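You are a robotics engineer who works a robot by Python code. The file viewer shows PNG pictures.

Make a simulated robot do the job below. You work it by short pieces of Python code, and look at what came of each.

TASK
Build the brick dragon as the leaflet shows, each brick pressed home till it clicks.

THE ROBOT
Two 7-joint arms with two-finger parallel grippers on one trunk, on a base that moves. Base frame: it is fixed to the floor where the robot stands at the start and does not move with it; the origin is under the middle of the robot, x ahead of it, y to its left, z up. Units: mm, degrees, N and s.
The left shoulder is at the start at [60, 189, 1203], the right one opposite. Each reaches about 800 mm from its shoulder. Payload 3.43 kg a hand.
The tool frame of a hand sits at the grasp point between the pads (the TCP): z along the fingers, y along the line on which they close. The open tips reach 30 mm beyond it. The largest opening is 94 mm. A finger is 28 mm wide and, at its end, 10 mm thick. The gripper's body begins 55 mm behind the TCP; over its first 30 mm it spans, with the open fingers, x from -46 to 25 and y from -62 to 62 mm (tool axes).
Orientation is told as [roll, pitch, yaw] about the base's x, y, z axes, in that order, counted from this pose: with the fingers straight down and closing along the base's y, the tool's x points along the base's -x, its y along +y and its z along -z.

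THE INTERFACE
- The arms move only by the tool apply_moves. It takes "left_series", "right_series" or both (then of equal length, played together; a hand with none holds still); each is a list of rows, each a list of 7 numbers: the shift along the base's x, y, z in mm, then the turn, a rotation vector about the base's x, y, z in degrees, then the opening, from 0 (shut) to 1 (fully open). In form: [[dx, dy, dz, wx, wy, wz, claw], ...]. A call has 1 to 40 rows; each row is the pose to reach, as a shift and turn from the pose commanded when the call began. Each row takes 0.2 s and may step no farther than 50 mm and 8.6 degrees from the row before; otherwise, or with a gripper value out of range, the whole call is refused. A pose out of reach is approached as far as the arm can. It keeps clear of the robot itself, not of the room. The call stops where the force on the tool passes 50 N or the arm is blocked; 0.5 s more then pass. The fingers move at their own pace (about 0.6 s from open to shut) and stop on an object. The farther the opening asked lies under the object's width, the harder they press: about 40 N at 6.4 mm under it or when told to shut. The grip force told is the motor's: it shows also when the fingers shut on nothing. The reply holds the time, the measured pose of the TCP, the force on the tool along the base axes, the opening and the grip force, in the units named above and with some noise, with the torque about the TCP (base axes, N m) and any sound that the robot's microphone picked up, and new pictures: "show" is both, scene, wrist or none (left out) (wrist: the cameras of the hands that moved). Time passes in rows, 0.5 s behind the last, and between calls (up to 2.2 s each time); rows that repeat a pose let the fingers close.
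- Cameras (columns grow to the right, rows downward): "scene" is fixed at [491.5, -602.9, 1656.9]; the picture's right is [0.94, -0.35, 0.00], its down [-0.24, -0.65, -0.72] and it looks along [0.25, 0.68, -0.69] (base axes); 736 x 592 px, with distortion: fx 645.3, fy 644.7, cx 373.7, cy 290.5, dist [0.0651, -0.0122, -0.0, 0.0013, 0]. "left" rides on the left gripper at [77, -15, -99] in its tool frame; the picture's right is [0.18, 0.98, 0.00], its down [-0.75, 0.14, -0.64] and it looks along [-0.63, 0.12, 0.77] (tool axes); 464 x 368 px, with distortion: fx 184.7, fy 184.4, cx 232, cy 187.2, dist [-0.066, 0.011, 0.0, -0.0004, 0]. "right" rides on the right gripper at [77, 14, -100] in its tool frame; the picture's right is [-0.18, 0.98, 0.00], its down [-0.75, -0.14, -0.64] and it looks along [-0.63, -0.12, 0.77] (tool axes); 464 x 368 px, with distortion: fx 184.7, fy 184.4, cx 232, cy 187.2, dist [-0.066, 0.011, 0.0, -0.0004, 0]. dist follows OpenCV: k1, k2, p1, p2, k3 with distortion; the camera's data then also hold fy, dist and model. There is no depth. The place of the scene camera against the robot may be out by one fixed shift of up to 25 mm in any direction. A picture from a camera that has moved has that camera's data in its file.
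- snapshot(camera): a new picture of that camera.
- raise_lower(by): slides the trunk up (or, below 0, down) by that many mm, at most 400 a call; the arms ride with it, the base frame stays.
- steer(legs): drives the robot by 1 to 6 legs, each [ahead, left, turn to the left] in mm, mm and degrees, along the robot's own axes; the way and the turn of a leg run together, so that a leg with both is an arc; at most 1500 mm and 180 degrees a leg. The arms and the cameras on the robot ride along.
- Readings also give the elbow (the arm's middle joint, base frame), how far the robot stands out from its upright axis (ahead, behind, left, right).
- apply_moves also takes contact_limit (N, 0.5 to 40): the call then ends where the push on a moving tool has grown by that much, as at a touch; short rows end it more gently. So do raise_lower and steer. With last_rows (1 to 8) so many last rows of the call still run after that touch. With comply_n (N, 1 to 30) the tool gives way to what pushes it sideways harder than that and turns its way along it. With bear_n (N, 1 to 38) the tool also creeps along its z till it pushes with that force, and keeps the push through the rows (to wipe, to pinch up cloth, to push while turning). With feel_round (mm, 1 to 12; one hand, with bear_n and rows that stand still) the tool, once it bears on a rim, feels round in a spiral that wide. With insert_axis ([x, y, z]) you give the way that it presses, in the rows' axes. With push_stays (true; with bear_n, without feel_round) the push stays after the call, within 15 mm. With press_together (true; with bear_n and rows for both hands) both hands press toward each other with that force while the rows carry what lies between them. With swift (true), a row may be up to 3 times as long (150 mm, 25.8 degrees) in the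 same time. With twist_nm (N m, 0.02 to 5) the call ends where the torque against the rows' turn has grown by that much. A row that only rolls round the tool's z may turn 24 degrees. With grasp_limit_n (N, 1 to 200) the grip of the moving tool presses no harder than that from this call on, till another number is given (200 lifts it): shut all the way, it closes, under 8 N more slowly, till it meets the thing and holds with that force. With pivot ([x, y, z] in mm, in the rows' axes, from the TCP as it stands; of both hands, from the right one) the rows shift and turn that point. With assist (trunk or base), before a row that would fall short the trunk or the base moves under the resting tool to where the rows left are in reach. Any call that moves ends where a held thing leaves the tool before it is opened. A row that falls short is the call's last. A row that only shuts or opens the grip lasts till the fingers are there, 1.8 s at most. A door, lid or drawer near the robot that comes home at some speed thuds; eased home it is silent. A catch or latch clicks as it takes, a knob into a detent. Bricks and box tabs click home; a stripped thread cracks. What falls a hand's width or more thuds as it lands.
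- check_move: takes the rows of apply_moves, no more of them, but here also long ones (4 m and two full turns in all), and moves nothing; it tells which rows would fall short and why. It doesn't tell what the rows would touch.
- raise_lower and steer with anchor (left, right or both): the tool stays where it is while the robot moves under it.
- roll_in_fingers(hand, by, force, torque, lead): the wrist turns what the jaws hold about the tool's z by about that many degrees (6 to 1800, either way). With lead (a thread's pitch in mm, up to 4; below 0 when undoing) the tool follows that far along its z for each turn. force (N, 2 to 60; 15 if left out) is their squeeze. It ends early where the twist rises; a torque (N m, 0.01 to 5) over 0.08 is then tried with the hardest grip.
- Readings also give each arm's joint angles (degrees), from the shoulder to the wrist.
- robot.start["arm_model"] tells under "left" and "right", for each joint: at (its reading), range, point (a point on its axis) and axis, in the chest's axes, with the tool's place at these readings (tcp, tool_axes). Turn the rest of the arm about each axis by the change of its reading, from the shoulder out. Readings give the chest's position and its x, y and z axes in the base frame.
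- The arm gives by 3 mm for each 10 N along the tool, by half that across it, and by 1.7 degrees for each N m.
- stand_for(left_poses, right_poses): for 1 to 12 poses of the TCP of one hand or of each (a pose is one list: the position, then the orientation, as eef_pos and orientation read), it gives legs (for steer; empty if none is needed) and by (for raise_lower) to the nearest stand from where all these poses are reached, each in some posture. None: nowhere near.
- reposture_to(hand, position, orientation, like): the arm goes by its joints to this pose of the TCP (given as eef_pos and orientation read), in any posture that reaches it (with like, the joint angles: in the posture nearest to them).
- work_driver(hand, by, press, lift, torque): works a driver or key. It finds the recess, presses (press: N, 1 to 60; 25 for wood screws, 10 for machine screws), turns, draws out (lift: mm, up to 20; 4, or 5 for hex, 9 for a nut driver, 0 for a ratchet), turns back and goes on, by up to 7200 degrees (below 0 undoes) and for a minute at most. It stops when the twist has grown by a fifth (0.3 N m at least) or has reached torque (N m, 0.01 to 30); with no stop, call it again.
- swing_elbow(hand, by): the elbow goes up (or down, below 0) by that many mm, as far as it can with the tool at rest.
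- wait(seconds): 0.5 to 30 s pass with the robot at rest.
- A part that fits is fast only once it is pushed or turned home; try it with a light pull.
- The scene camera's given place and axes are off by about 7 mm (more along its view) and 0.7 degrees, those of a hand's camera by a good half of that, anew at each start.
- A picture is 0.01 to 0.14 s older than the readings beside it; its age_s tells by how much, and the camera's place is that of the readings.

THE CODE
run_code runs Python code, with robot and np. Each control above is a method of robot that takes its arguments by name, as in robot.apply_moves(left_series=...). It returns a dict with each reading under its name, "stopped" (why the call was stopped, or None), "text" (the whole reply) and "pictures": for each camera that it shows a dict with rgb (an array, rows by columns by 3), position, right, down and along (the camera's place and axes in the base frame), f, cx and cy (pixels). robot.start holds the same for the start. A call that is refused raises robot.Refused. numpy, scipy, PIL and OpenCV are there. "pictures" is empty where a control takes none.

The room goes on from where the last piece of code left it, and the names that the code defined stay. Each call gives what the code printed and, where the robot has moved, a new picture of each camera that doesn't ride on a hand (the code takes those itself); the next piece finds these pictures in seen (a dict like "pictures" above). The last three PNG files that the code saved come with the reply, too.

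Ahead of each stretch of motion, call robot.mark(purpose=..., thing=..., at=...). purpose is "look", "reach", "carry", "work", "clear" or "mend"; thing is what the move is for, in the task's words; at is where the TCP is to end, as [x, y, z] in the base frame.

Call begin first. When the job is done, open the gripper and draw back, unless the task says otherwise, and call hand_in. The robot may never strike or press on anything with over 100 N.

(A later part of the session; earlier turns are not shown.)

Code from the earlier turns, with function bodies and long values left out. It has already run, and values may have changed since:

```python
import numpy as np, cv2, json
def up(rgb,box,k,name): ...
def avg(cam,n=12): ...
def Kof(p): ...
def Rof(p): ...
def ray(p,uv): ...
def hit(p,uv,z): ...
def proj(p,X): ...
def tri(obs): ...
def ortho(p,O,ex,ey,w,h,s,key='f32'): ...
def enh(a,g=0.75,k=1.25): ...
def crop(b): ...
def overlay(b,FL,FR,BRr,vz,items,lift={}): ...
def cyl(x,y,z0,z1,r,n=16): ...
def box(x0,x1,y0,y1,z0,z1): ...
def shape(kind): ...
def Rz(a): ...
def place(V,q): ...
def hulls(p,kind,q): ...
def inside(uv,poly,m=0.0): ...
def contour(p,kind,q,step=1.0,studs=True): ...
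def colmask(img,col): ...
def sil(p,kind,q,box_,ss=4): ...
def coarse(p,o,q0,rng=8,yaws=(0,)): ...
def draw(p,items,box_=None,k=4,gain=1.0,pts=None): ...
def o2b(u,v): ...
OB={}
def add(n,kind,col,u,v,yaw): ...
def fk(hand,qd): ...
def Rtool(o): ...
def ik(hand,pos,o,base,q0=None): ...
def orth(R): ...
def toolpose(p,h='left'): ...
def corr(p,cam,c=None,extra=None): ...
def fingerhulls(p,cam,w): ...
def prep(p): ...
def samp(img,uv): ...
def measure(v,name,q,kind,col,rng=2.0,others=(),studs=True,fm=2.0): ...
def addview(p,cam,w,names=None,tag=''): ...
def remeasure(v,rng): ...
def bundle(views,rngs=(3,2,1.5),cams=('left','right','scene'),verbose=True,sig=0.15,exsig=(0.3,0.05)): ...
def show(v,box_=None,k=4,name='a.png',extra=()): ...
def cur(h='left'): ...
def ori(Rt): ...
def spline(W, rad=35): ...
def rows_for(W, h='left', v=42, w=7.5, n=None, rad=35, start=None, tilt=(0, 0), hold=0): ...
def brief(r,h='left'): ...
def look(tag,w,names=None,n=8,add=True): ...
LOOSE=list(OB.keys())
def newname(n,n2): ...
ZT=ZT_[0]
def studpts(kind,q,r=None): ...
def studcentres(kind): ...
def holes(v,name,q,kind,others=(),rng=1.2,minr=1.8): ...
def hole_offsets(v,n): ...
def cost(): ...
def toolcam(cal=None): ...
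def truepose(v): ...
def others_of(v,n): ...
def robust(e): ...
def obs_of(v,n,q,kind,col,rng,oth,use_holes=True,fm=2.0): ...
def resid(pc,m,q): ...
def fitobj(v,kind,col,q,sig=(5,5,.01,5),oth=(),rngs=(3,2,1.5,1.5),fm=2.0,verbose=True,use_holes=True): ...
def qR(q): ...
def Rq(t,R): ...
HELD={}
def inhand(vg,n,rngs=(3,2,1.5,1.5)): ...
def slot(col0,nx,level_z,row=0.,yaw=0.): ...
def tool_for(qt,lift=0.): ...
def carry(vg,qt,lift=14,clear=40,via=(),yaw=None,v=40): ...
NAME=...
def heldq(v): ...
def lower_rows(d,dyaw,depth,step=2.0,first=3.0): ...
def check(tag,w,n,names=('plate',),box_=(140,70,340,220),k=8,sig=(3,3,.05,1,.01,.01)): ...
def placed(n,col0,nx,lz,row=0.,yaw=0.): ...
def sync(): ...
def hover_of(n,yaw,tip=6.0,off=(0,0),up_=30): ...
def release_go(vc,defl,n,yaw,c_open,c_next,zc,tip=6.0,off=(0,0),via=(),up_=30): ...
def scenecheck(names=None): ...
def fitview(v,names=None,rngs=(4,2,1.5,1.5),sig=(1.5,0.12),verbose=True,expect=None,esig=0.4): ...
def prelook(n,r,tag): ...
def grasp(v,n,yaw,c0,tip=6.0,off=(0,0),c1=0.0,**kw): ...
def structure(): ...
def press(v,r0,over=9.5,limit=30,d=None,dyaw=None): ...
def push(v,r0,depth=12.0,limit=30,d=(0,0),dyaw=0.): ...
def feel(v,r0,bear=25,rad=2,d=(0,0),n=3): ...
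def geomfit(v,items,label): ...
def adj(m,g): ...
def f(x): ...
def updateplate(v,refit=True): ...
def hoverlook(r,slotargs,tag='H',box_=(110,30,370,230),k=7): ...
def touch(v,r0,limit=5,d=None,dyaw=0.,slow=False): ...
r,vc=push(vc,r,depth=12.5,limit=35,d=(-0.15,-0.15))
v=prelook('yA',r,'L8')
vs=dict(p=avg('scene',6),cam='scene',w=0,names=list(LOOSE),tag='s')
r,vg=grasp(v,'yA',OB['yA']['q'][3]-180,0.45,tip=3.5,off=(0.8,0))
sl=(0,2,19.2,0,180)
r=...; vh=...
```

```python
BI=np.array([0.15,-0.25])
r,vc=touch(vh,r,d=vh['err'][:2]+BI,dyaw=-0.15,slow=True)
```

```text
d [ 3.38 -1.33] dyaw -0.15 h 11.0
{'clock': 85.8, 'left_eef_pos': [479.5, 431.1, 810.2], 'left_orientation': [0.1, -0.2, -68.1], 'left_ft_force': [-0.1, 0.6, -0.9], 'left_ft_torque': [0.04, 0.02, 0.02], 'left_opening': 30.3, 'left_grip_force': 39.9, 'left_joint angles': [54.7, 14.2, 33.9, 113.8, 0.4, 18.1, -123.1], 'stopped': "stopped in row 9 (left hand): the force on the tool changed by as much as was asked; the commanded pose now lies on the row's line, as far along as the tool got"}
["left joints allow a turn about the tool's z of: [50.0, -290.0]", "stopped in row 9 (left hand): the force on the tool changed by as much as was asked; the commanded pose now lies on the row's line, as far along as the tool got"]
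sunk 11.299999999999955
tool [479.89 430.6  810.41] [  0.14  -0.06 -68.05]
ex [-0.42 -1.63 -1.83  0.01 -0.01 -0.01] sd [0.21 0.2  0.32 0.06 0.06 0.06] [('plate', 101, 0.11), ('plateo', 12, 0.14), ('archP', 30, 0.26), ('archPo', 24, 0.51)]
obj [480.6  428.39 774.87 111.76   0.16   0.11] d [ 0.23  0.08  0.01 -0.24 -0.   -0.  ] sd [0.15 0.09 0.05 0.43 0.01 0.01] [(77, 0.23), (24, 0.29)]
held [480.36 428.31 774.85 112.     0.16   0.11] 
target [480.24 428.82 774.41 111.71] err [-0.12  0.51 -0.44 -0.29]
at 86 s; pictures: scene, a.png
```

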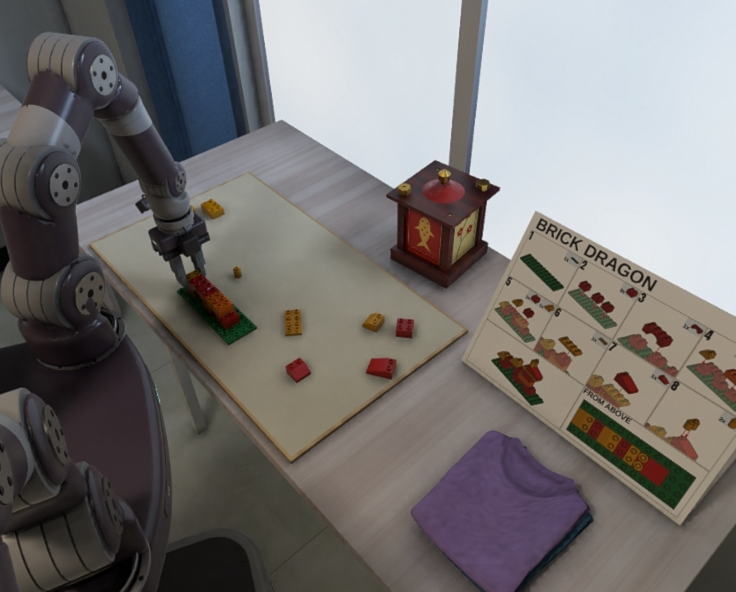

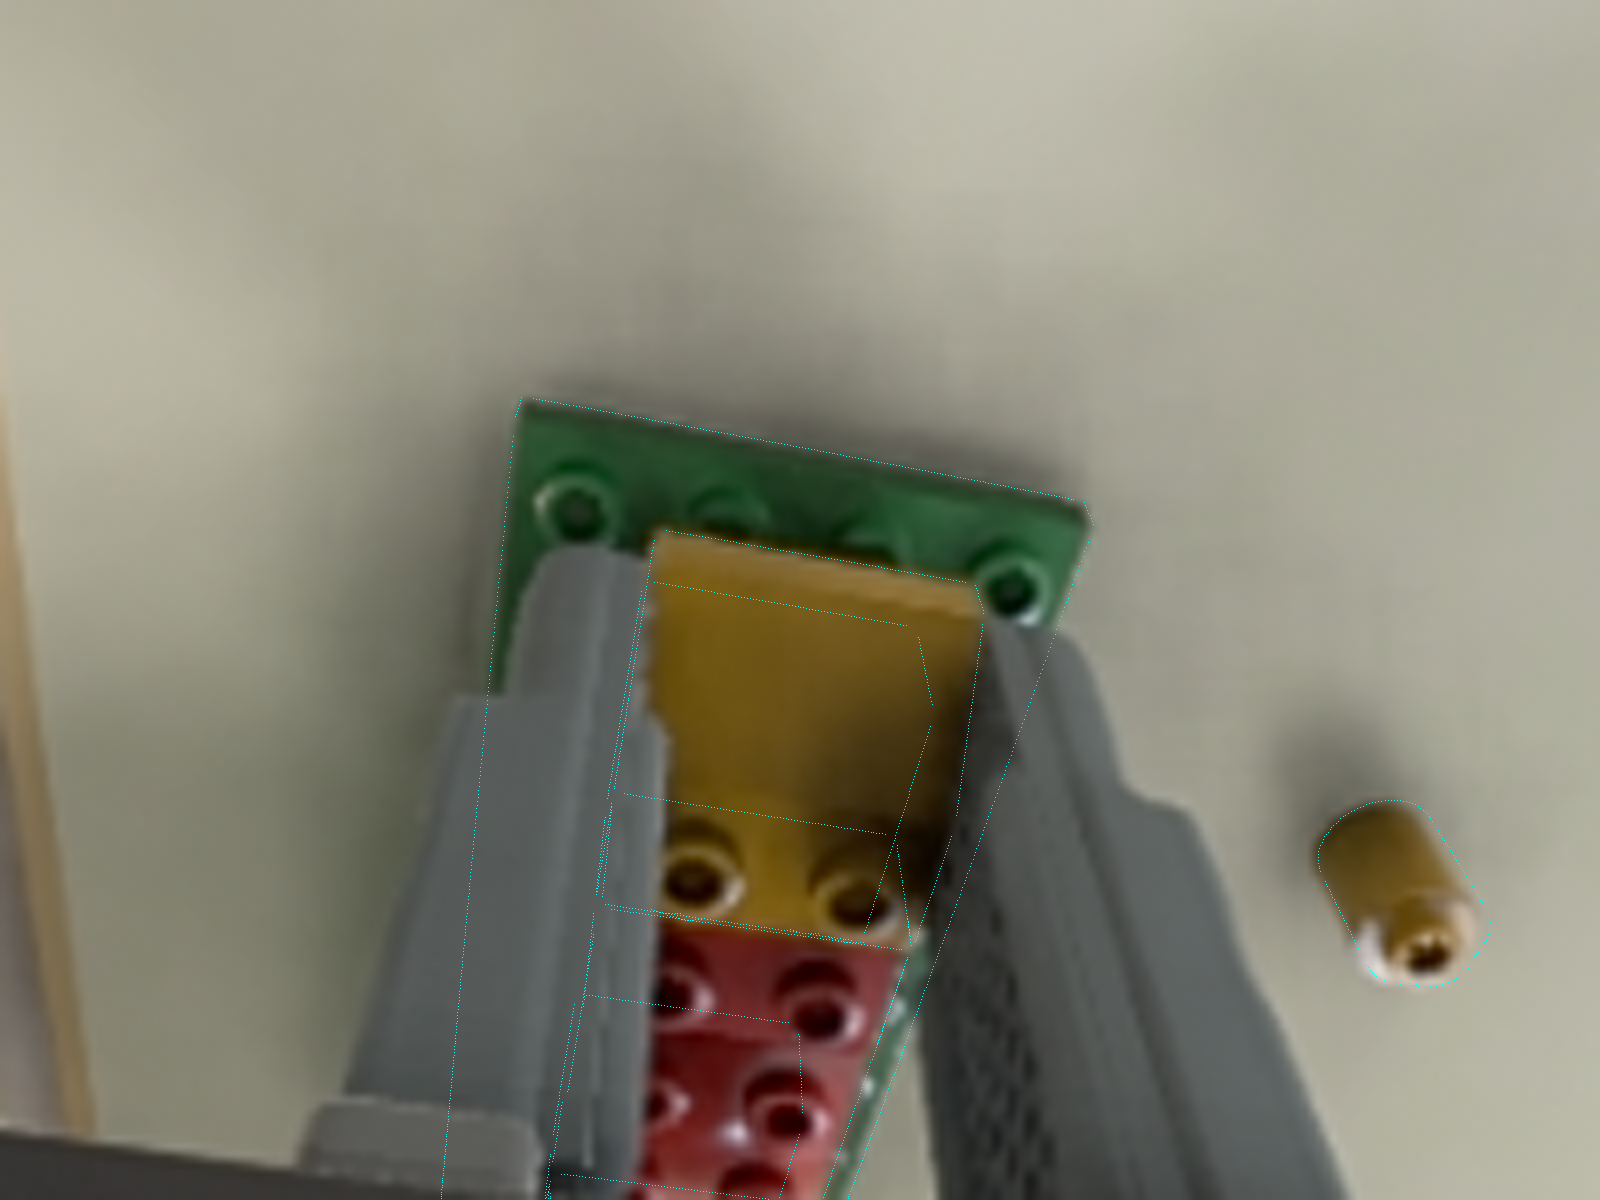

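```python
r,vc2=push(vc,r,depth=7.5,limit=25)
```

```text
{'clock': 87.4, 'left_eef_pos': [478.4, 430.9, 808.3], 'left_orientation': [0.3, 0.0, -68.1], 'left_ft_force': [-1.6, 0.5, 12.0], 'left_ft_torque': [-0.02, -0.02, -0.06], 'left_opening': 30.3, 'left_grip_force': 40.2, 'left_joint angles': [54.9, 14.6, 34.2, 113.6, 0.8, 17.5, -123.7], 'stopped': None}
["left joints allow a turn about the tool's z of: [50.0, -290.0]", 'heard: click']
sunk 1.900000000000091
tool [479.3  430.57 808.54] [  0.35  -0.03 -68.07]
ex [ 0.17 -1.54 -1.11  0.01 -0.01 -0.01] sd [0.2  0.2  0.3  0.06 0.06 0.06] [('plate', 99, 0.1), ('plateo', 12, 0.17), ('archP', 29, 0.24), ('archPo', 30, 0.4)]
obj [480.66 428.51 773.7  111.8   -0.05   0.08] d [ 0.2   0.08  0.01 -0.18 -0.   -0.  ] sd [0.14 0.09 0.05 0.41 0.01 0.01] [(79, 0.17), (24, 0.27)]
held [480.45 428.42 773.69 111.98  -0.05   0.08] 
target [480.24 428.82 774.41 111.71] err [-0.21  0.39  0.73 -0.27]
deflection 6.3 by force 4.7
at 87 s; pictures: scene, a.png
```

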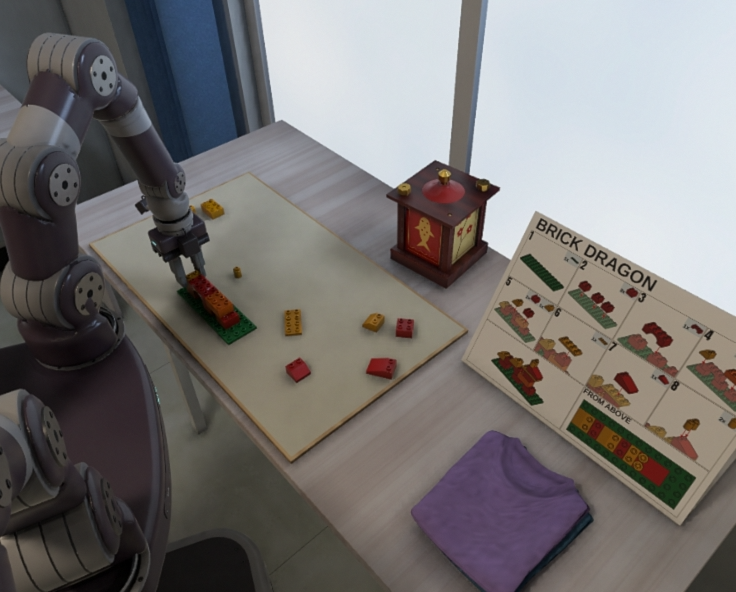

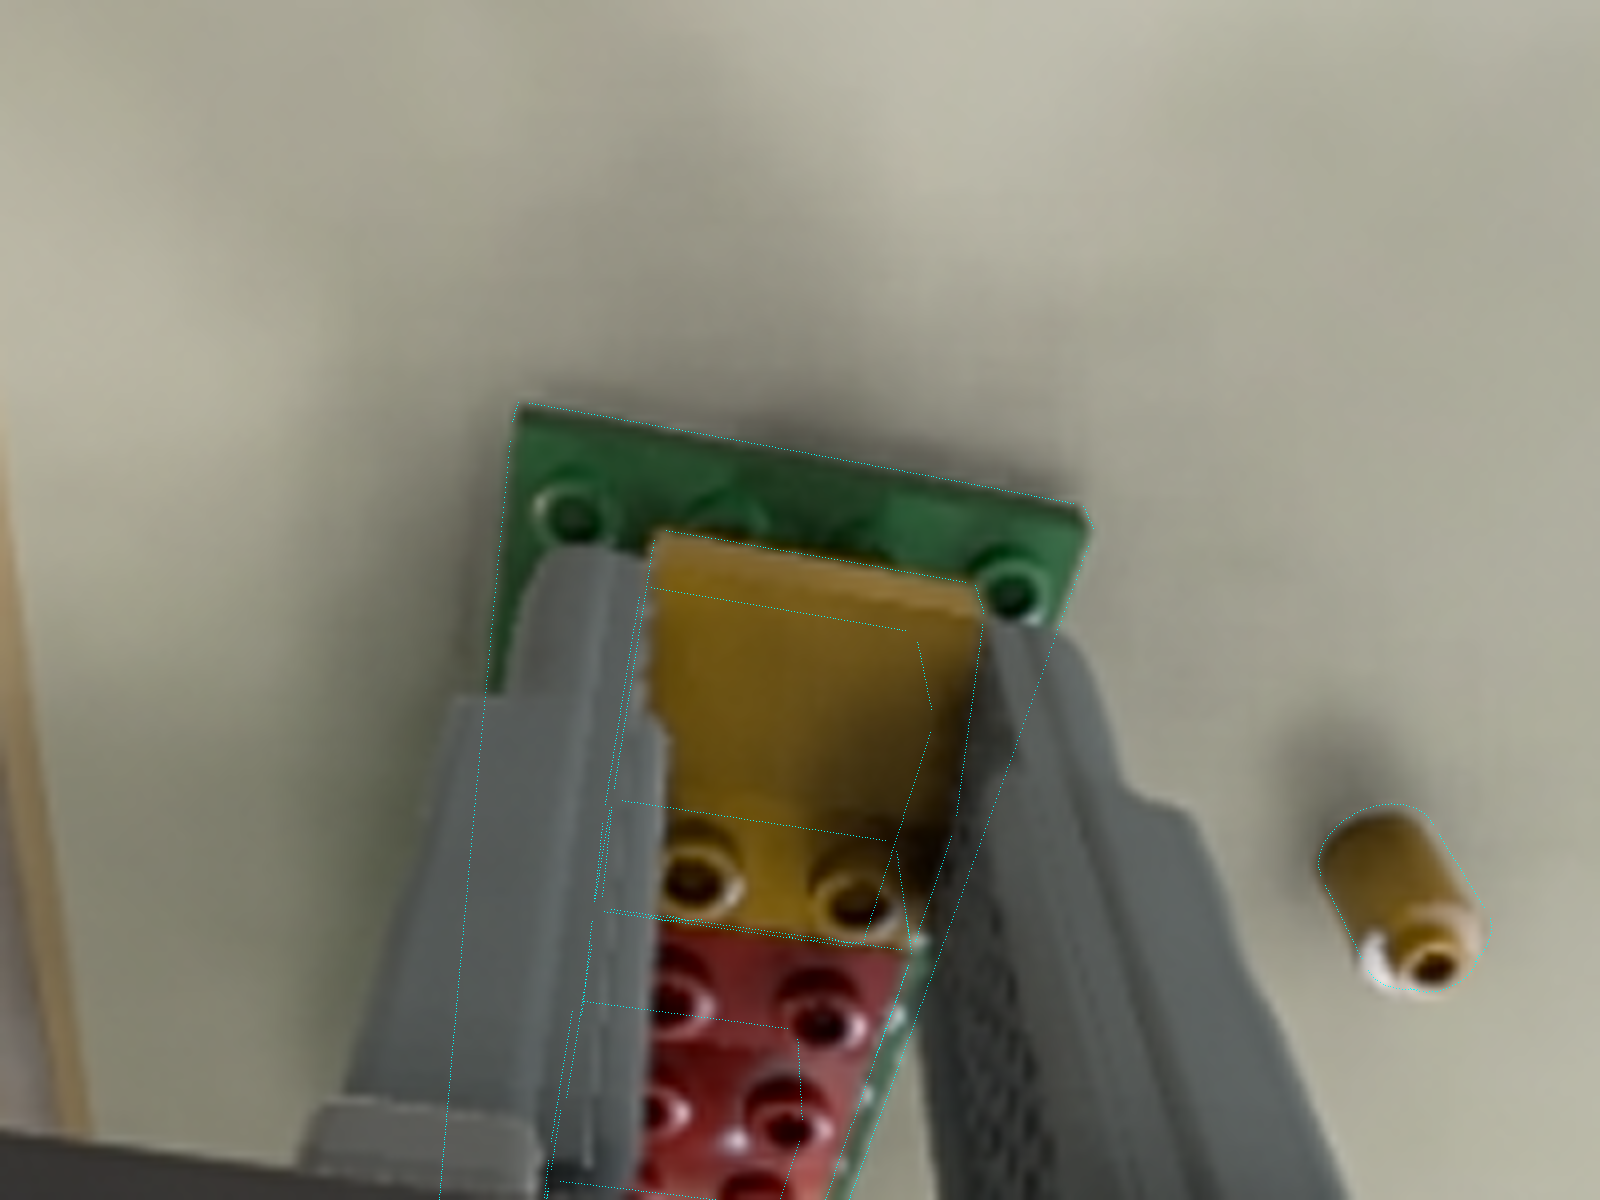

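```python
placed('yA',0,2,19.2,0,180)
def release_go(vc,vfree,defl,n,yaw,c_open,c_next,zc,tip=6.0,off=(0,0),via=(),up_=30):
    T,_=truepose(vc); Rt=toolpose(vfree['p'])[1]; y0=ori(Rt)[2]; H_=hover_of(n,yaw,tip,off,up_)
    W=[c_open,np.r_[T[:2],zc,y0,c_open]]+[np.r_[x,c_next] for x in via]+[np.r_[H_[:2],H_[2]+14,yaw,c_next],np.r_[H_,yaw,c_next]]
    rows=rows_for(W,start=(T,Rt),v=42,rad=25)
    rows=[[0,0,defl-0.5,0,0,0,0],[0,0,defl-0.5,0,0,0,c_open]]+[[a[0],a[1],a[2]+defl]+a[3:] for a in rows]
    c=robot.check_move(left_series=rows); 
    if 'every row' not in c['text']: print(c['text']); raise RuntimeError('reach')
    robot.mark(purpose="reach",thing=NAME[n],at=[float(a) for a in H_-[0,0,up_]])
    r=robot.apply_moves(left_series=rows); brief(r); return r
yaw=OB['yB']['q'][3]-180
r=release_go(vc2,vc,5.8,'yB',yaw,0.50,0.53,zc=ZT+6.4+42.4+30+20,tip=4,off=(0,0))
v=prelook('yB',r,'L9')
vs=dict(p=avg('scene',6),cam='scene',w=0,names=list(LOOSE),tag='s'); updateplate(vs)
```

```text
{'clock': 91.5, 'left_eef_pos': [786.2, 210.7, 814.8], 'left_orientation': [0.2, -0.2, -50.4], 'left_ft_force': [-0.1, 0.2, 0.1], 'left_ft_torque': [-0.01, 0.0, -0.01], 'left_opening': 49.2, 'left_grip_force': 0.1, 'left_joint angles': [2.8, 43.3, 17.8, 74.5, 0.2, 44.1, -53.3], 'stopped': None}
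["left joints allow a turn about the tool's z of: [120.0, -220.0]"]
tool [787.4  210.4  815.47] [  0.06  -0.19 -50.33]
ex [-0.28 -0.98 -0.78  0.05 -0.15  0.07] sd [0.42 0.28 0.2  0.09 0.09 0.06] [('r4', 100, 0.17), ('r4o', 20, 0.62), ('rs', 82, 0.19), ('xr', 126, 0.1)]
obj [786.69 208.45 748.81 130.52] d [ 0.33 -0.36  0.    0.6 ] sd [0.08 0.07 0.01 0.33] [(130, 0.08), (24, 0.16)]
obj [786.41 208.71 748.81 130.67] d [ 0.04 -0.11  0.    0.15] sd [0.08 0.07 0.01 0.33] [(130, 0.09), (24, 0.17)]
plate [509.56 354.79 748.81 -68.51] moved [-0.27  0.3   0.   -0.21]
at 92 s; pictures: scene, a.png
```

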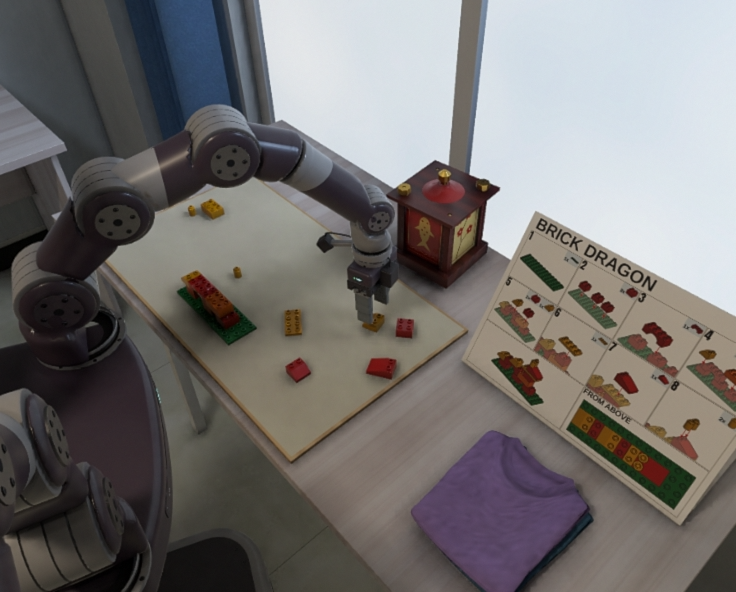

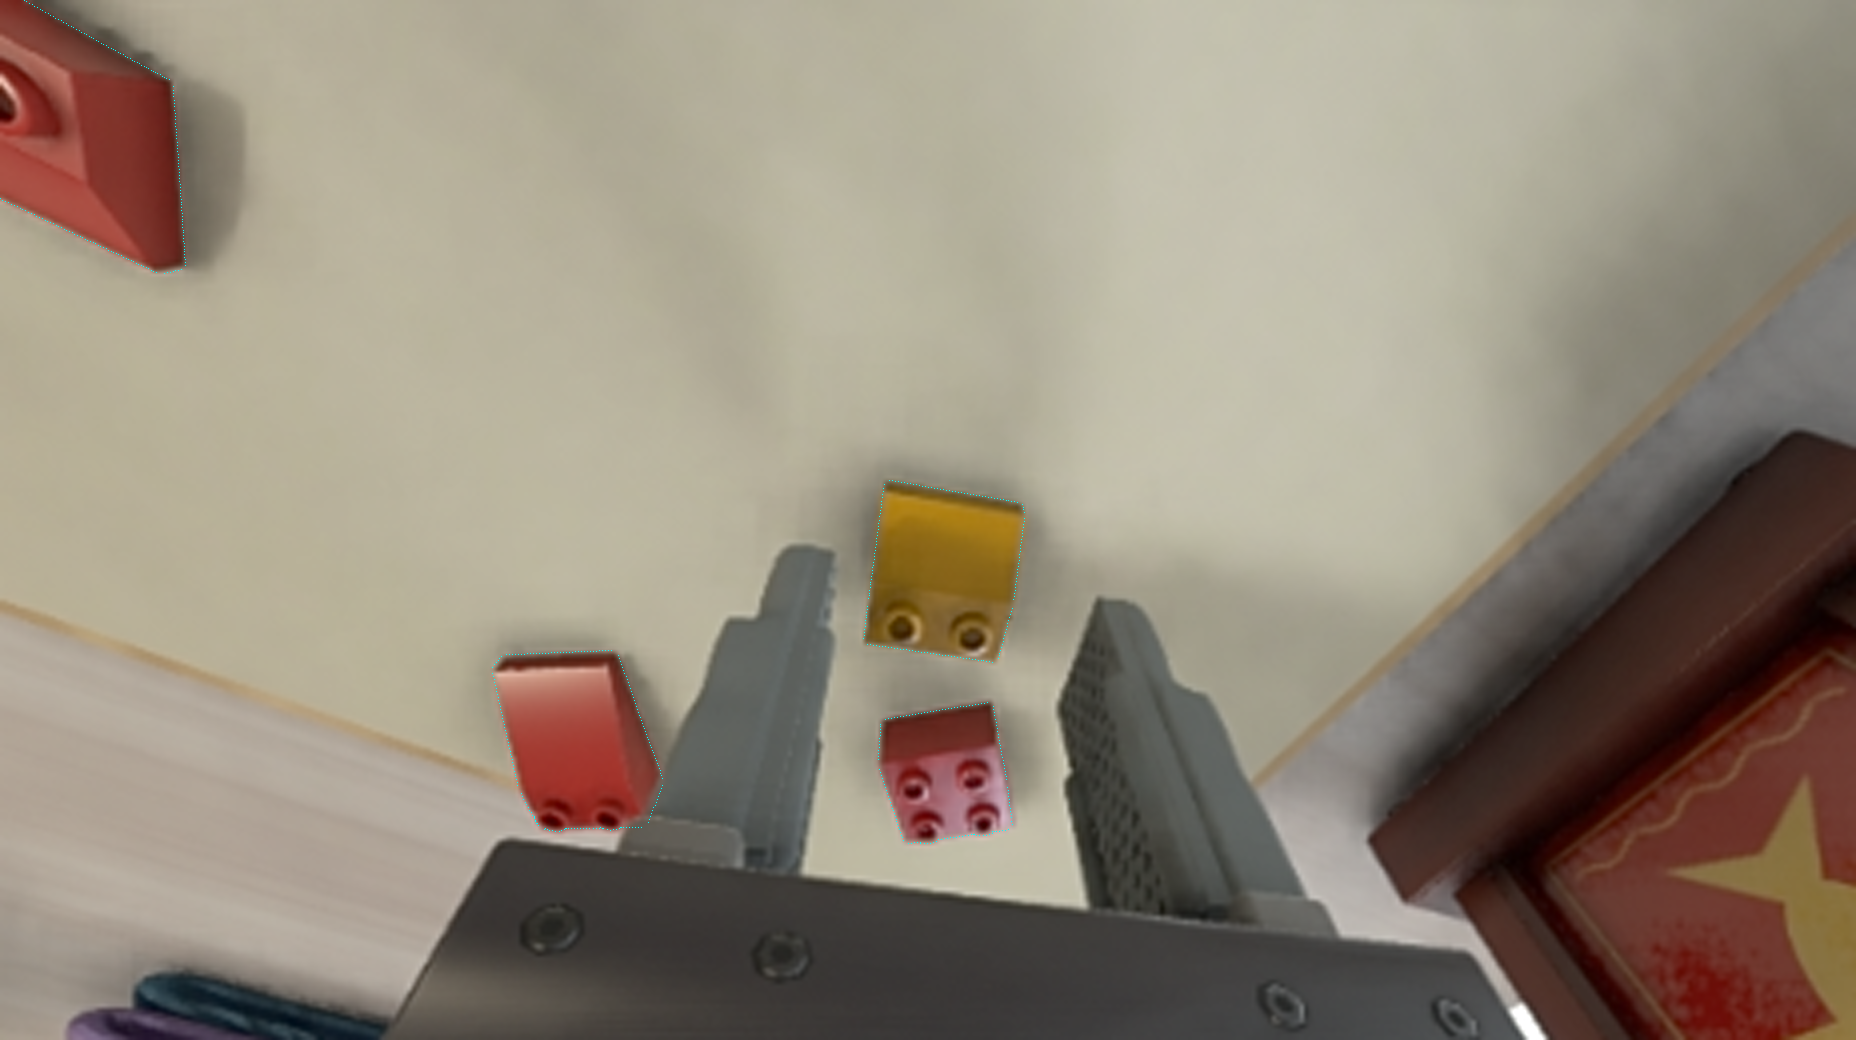

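```python
def carry(vg,qt,lift=10,clear=40,over=16,via=(),yaw=None,v=40):
    T,Rt=truepose(vg); T1,R1_=tool_for(qt,lift); y0=ori(Rt)[2]; y1=ori(R1_)[2] if yaw is None else yaw
    W=[0,np.r_[T[:2],T[2]+clear,y0,0]]+[np.r_[x,0] for x in via]+[np.r_[T1[:2],T1[2]+over,y1,0],np.r_[T1,y1,0]]
    rows=rows_for(W,start=(T,Rt),v=v,rad=30); c=robot.check_move(left_series=rows)
    if 'every row' not in c['text']: print(c['text']); raise RuntimeError('reach')
    robot.mark(purpose="carry",thing=NAME[HELD['n']],at=[float(a) for a in T1-[0,0,lift]])
    r=robot.apply_moves(left_series=rows); brief(r); return r
r,vg=grasp(v,'yB',OB['yB']['q'][3]-180,0.53,tip=4.5)
sl=(3,2,38.4,0,180)
if 28<r['left_opening']<32:
    r=carry(vg,slot(*sl),lift=10,clear=42,over=18)
    vh=hoverlook(r,sl)
```

```text
shift [ -1.2  -1.7 -31.5] yaw 0.81
{'clock': 93.3, 'left_eef_pos': [785.3, 208.1, 783.5], 'left_orientation': [-0.2, 0.5, -49.5], 'left_ft_force': [0.2, -0.2, 0.6], 'left_ft_torque': [-0.01, 0.0, -0.03], 'left_opening': 30.7, 'left_grip_force': 39.7, 'left_joint angles': [2.3, 47.1, 18.8, 72.9, -0.3, 41.7, -51.6], 'stopped': None}
["left joints allow a turn about the tool's z of: [120.0, -220.0]"]
tool [785.95 207.84 783.22] [ -0.24   0.54 -49.57]
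ex [ 0.04 -0.3  -0.12  0.04 -0.08 -0.01] sd [0.35 0.34 0.31 0.1  0.1  0.09] [('r4', 48, 0.13), ('rs', 83, 0.08)]
tool vs aim [ 0.25 -0.66 -0.17]
obj [786.39 208.21 748.81 130.4 ] d [-0.01 -0.5  -0.   -0.26] sd [0.1  0.09 0.01 0.38] [(79, 0.14), (24, 0.23)]
in hand [-0.02  0.69 34.33] [179.98  -0.15   0.52]
{'clock': 96.1, 'left_eef_pos': [496.0, 385.0, 838.7], 'left_orientation': [-0.6, -0.2, -68.2], 'left_ft_force': [-0.2, -0.2, -0.5], 'left_ft_torque': [0.0, -0.04, 0.0], 'left_opening': 30.7, 'left_grip_force': 39.9, 'left_joint angles': [46.3, 6.4, 33.9, 119.0, 0.1, 21.2, -114.5], 'stopped': None}
["left joints allow a turn about the tool's z of: [50.0, -280.0]"]
tool [496.18 384.52 838.46] [ -0.44  -0.35 -68.1 ]
ex [ 0.35 -0.12 -1.42  0.07 -0.04 -0.04] sd [0.16 0.16 0.18 0.05 0.05 0.04] [('plate', 203, 0.16), ('plateo', 46, 0.2), ('archP', 49, 0.49), ('archPo', 24, 0.18), ('orangeP', 41, 0.25), ('orangePo', 12, 0.56), ('yAP', 167, 0.17), ('yAPo', 24, 0.14)]
obj [497.08 384.47 802.67 111.87   0.23   0.81] d [ 0.04 -0.    0.01  0.04  0.   -0.  ] sd [0.13 0.1  0.05 0.45 0.01 0.01] [(56, 0.3), (24, 0.28)]
held [497.05 384.47 802.66 111.83   0.23   0.81] 
target [497.84 384.57 793.61 111.49] err [ 0.79  0.1  -9.04 -0.34]
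at 96 s; pictures: scene, a.png
```

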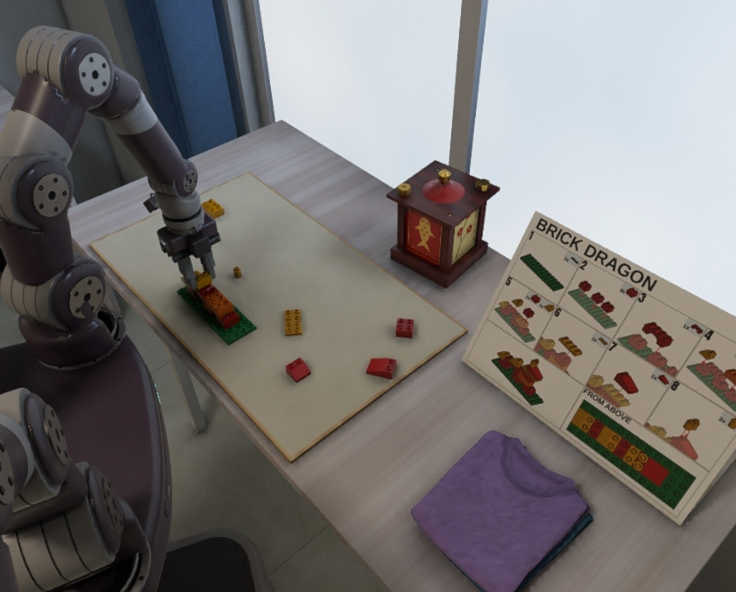

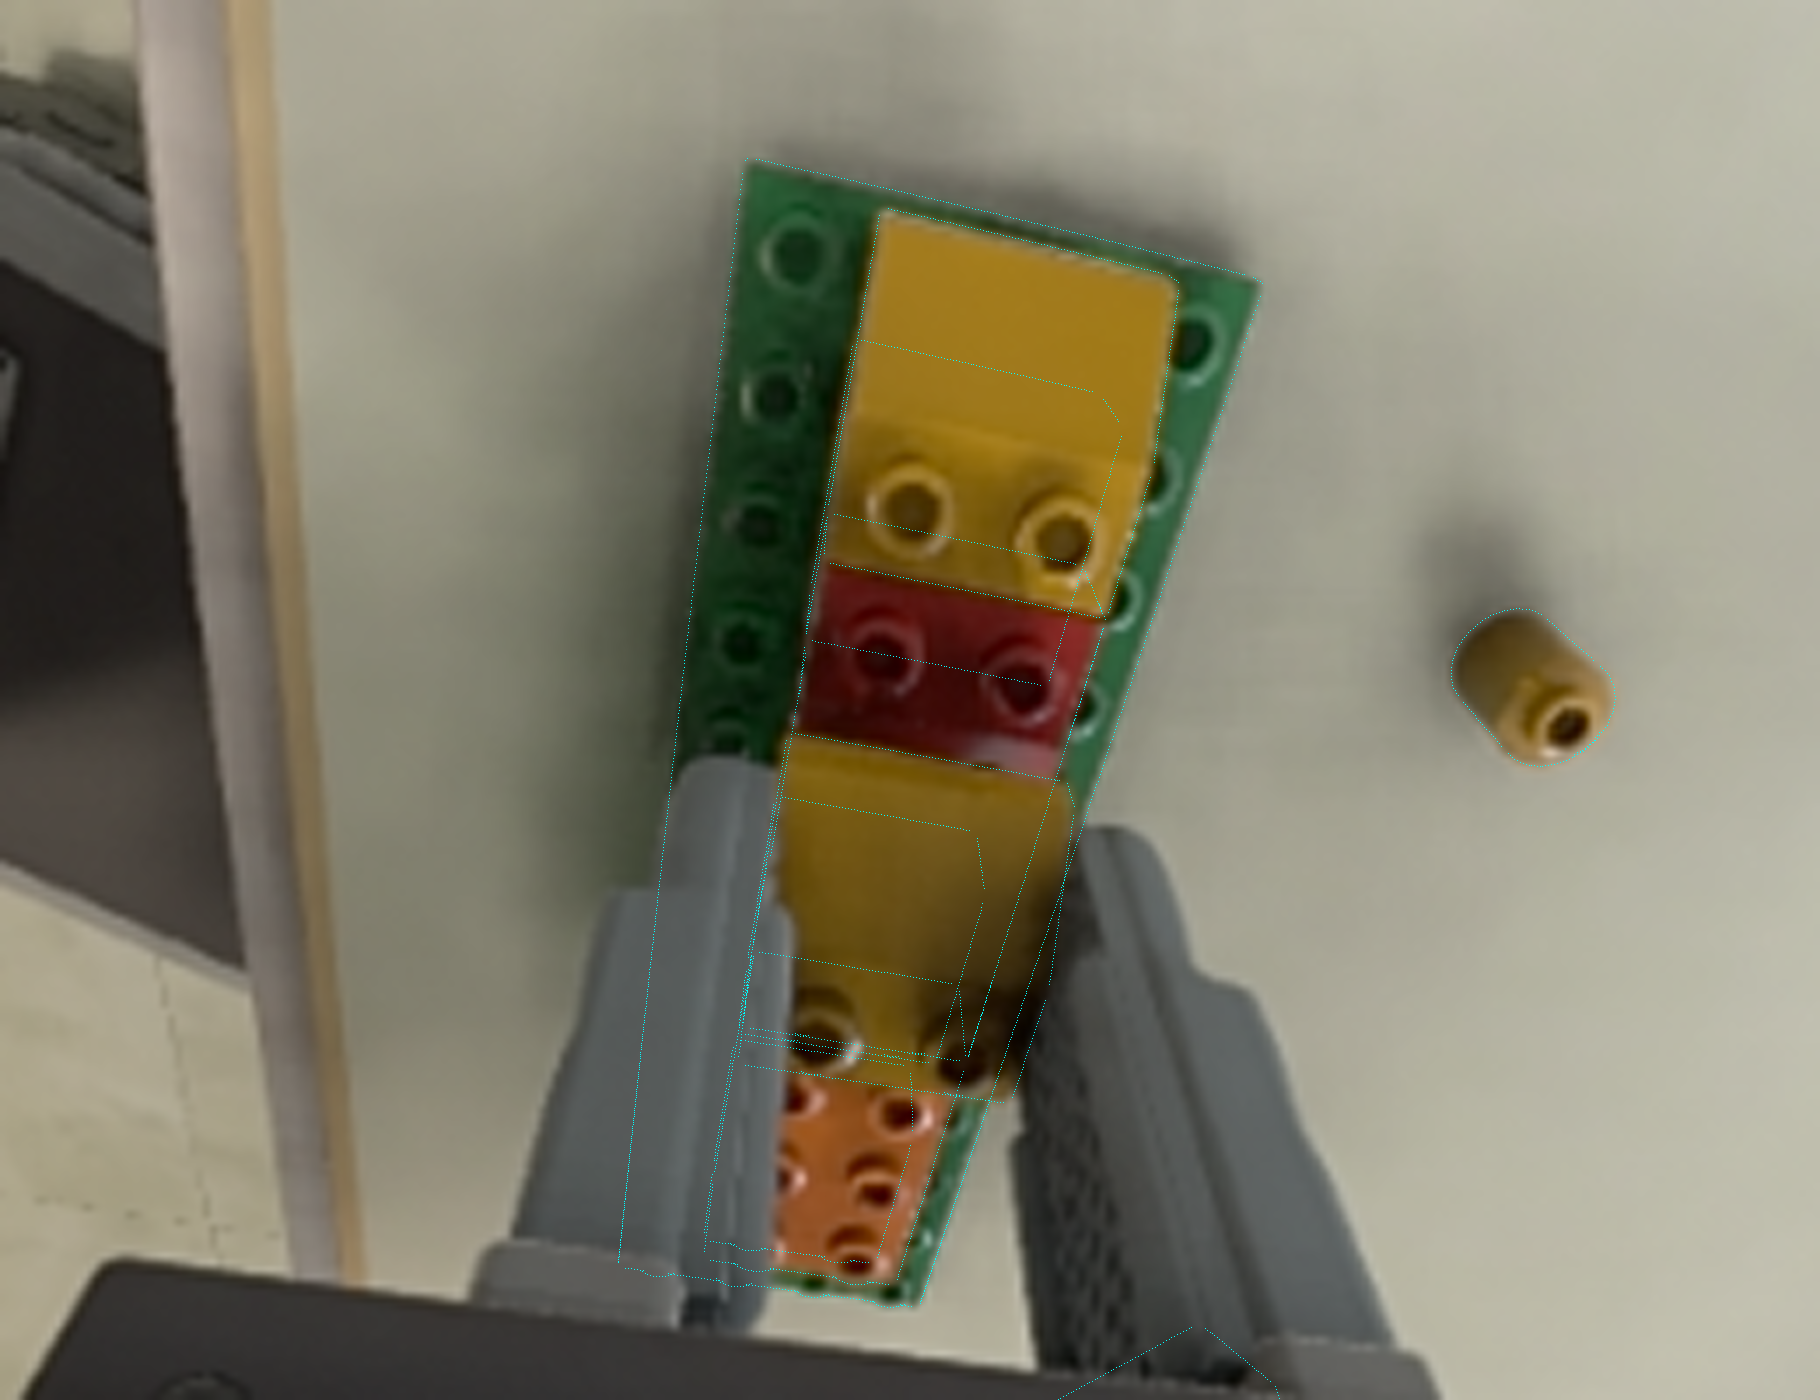

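```python
r,vc=touch(vh,r,d=vh['err'][:2]+BI,dyaw=-0.25)
```

```text
d [ 0.94 -0.15] dyaw -0.25 h 9.04
{'clock': 98.0, 'left_eef_pos': [496.0, 384.2, 832.2], 'left_orientation': [-0.4, -0.2, -68.7], 'left_ft_force': [-0.5, 0.3, 1.3], 'left_ft_torque': [0.03, 0.01, 0.03], 'left_opening': 30.7, 'left_grip_force': 39.5, 'left_joint angles': [46.1, 7.2, 34.6, 118.7, -0.1, 19.9, -114.6], 'stopped': "stopped in row 7 (left hand): the force on the tool changed by as much as was asked; the commanded pose now lies on the row's line, as far along as the tool got"}
["left joints allow a turn about the tool's z of: [50.0, -280.0]", "stopped in row 7 (left hand): the force on the tool changed by as much as was asked; the commanded pose now lies on the row's line, as far along as the tool got"]
sunk 6.5
tool [496.47 384.08 833.25] [ -0.46  -0.2  -68.6 ]
ex [ 0.37 -0.61 -2.42  0.08 -0.05 -0.05] sd [0.15 0.15 0.17 0.05 0.05 0.04] [('plate', 204, 0.17), ('plateo', 48, 0.17), ('archP', 49, 0.4), ('archPo', 24, 0.21), ('orangeP', 26, 0.23), ('orangePo', 30, 0.54), ('yAP', 176, 0.17), ('yAPo', 24, 0.23)]
obj [497.38 383.66 796.45 111.06   0.24   0.66] d [ 0.05  0.02  0.01 -0.28  0.   -0.  ] sd [0.13 0.09 0.05 0.44 0.01 0.01] [(54, 0.16), (22, 0.28)]
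held [497.32 383.64 796.44 111.33   0.24   0.66] 
target [497.84 384.57 793.61 111.49] err [ 0.51  0.93 -2.83  0.16]
at 98 s; pictures: scene, a.png
```

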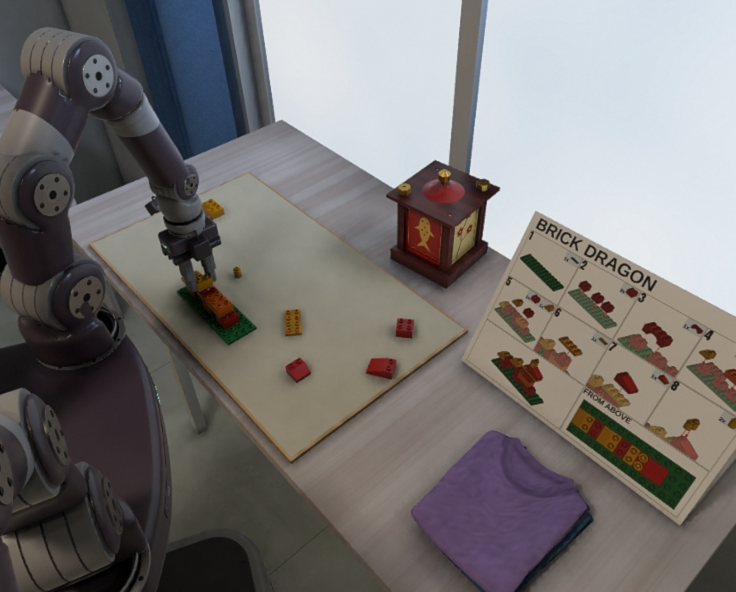

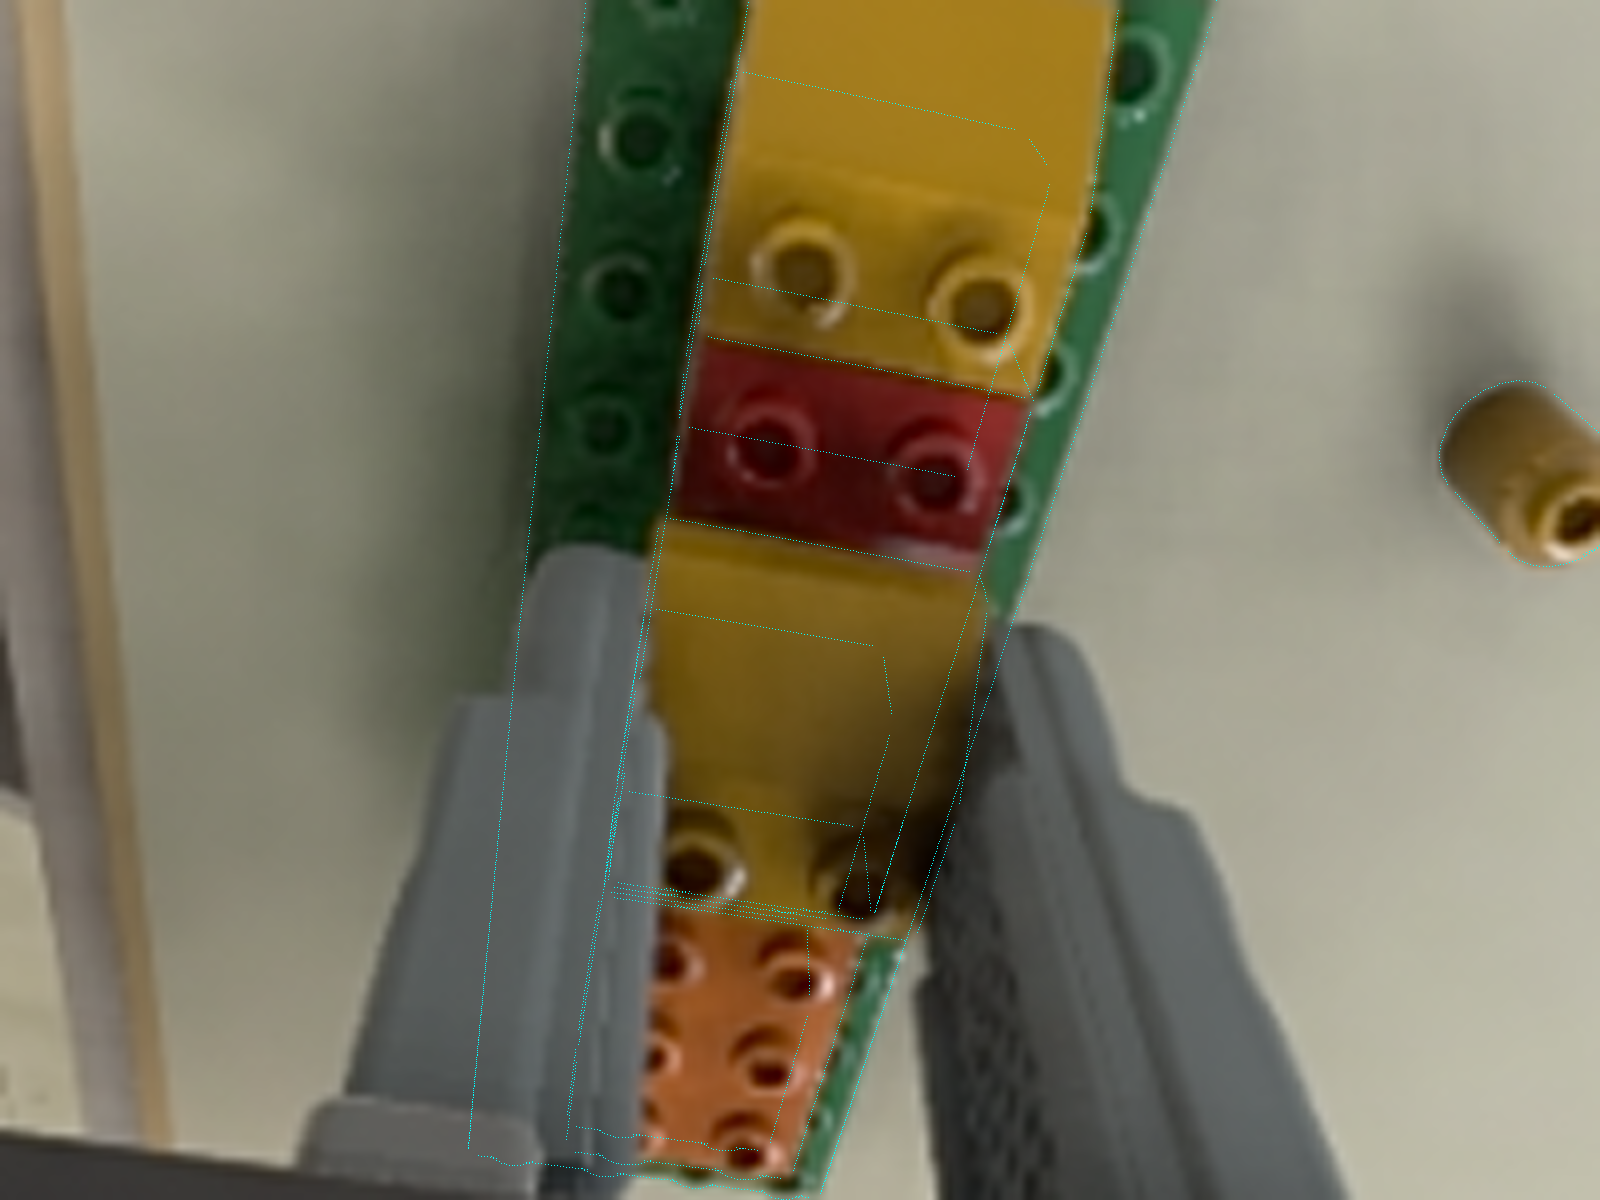

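```python
def nudge(v,r0,d,dz=-0.8):
    rows=[[d[0]*f,d[1]*f,z,0,0,0,0] for f,z in ((0.5,0.3),(1,0.0),(1,dz))]
    r=robot.apply_moves(left_series=[[float(a) for a in x] for x in rows]); brief(r); print('sunk',r0['left_eef_pos'][2]-r['left_eef_pos'][2])
    return r,hoverlook(r,v['slot'],'C',(140,70,340,220),8)
r,vc=nudge(vc,r,(0.7,0.7),-1.5)
```

```text
{'clock': 98.9, 'left_eef_pos': [496.9, 385.5, 830.5], 'left_orientation': [-0.5, -0.2, -68.7], 'left_ft_force': [0.2, -0.3, 1.4], 'left_ft_torque': [-0.02, 0.01, 0.0], 'left_opening': 30.7, 'left_grip_force': 40.4, 'left_joint angles': [46.2, 7.7, 34.6, 118.3, 0.0, 20.0, -114.8], 'stopped': None}
["left joints allow a turn about the tool's z of: [50.0, -280.0]"]
sunk 1.7000000000000455
tool [496.82 385.56 831.2 ] [ -0.55  -0.25 -68.72]
ex [ 0.8  -1.71 -1.34  0.06 -0.08  0.04] sd [0.15 0.15 0.18 0.05 0.05 0.04] [('plate', 209, 0.19), ('plateo', 48, 0.13), ('archP', 40, 0.49), ('archPo', 24, 0.33), ('orangeP', 28, 0.15), ('orangePo', 22, 0.57), ('yAP', 171, 0.18), ('yAPo', 24, 0.18)]
obj [498.31 384.07 795.51 111.12   0.3    0.73] d [ 0.06  0.05  0.01 -0.18  0.   -0.  ] sd [0.13 0.09 0.05 0.44 0.01 0.01] [(53, 0.16), (22, 0.27)]
held [498.25 384.02 795.51 111.31   0.3    0.73] 
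target [497.84 384.57 793.61 111.49] err [-0.42  0.55 -1.89  0.19]
at 99 s; pictures: scene, a.png
```

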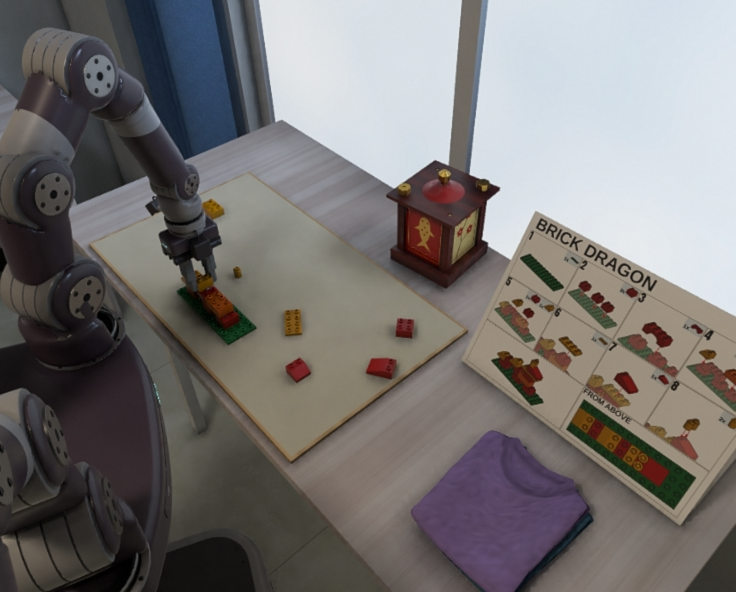

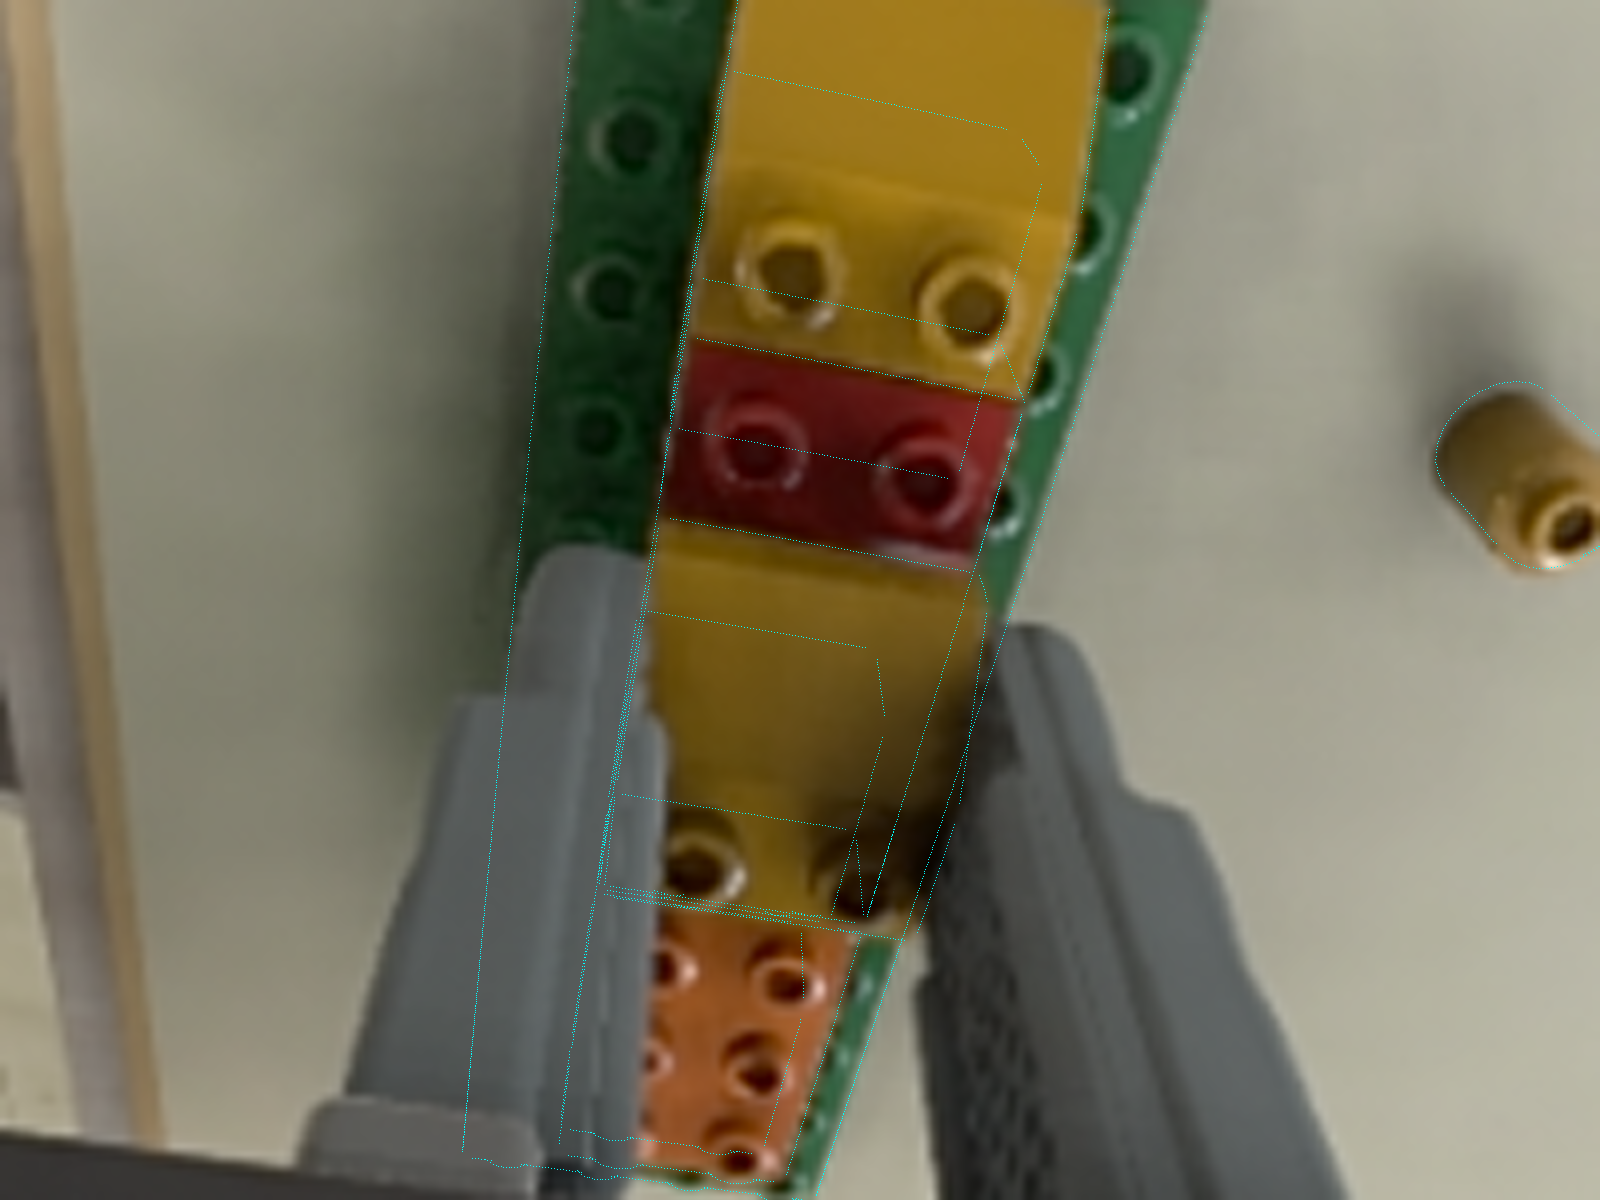

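```python
r,vc2=push(vc,r,depth=12,limit=35)
```

```text
{'clock': 100.4, 'left_eef_pos': [496.7, 385.7, 827.7], 'left_orientation': [-0.3, 0.2, -68.8], 'left_ft_force': [-1.4, -0.4, 25.3], 'left_ft_torque': [0.09, 0.12, 0.03], 'left_opening': 30.7, 'left_grip_force': 39.9, 'left_joint angles': [45.9, 8.3, 35.2, 118.0, -1.0, 18.8, -113.6], 'stopped': None}
["left joints allow a turn about the tool's z of: [50.0, -280.0]", 'heard: click']
sunk 2.7999999999999545
tool [498.51 385.91 827.31] [ -0.26   0.32 -68.66]
ex [-0.81 -2.44 -0.97  0.06 -0.07  0.05] sd [0.15 0.15 0.17 0.05 0.05 0.04] [('plate', 194, 0.18), ('plateo', 48, 0.14), ('archP', 41, 0.45), ('archPo', 24, 0.25), ('orangeP', 26, 0.2), ('orangePo', 22, 0.59), ('yAP', 175, 0.17), ('yAPo', 24, 0.25)]
obj [498.44 384.03 792.   111.69   0.01   0.17] d [ 0.08  0.03  0.01  0.32  0.   -0.  ] sd [0.13 0.1  0.05 0.45 0.01 0.01] [(49, 0.18), (22, 0.27)]
held [498.37 384.01 791.99 111.37   0.01   0.17] 
target [497.84 384.57 793.61 111.49] err [-0.53  0.56  1.63  0.12]
deflection 8.5 by force 9.9
at 100 s; pictures: scene, a.png
```

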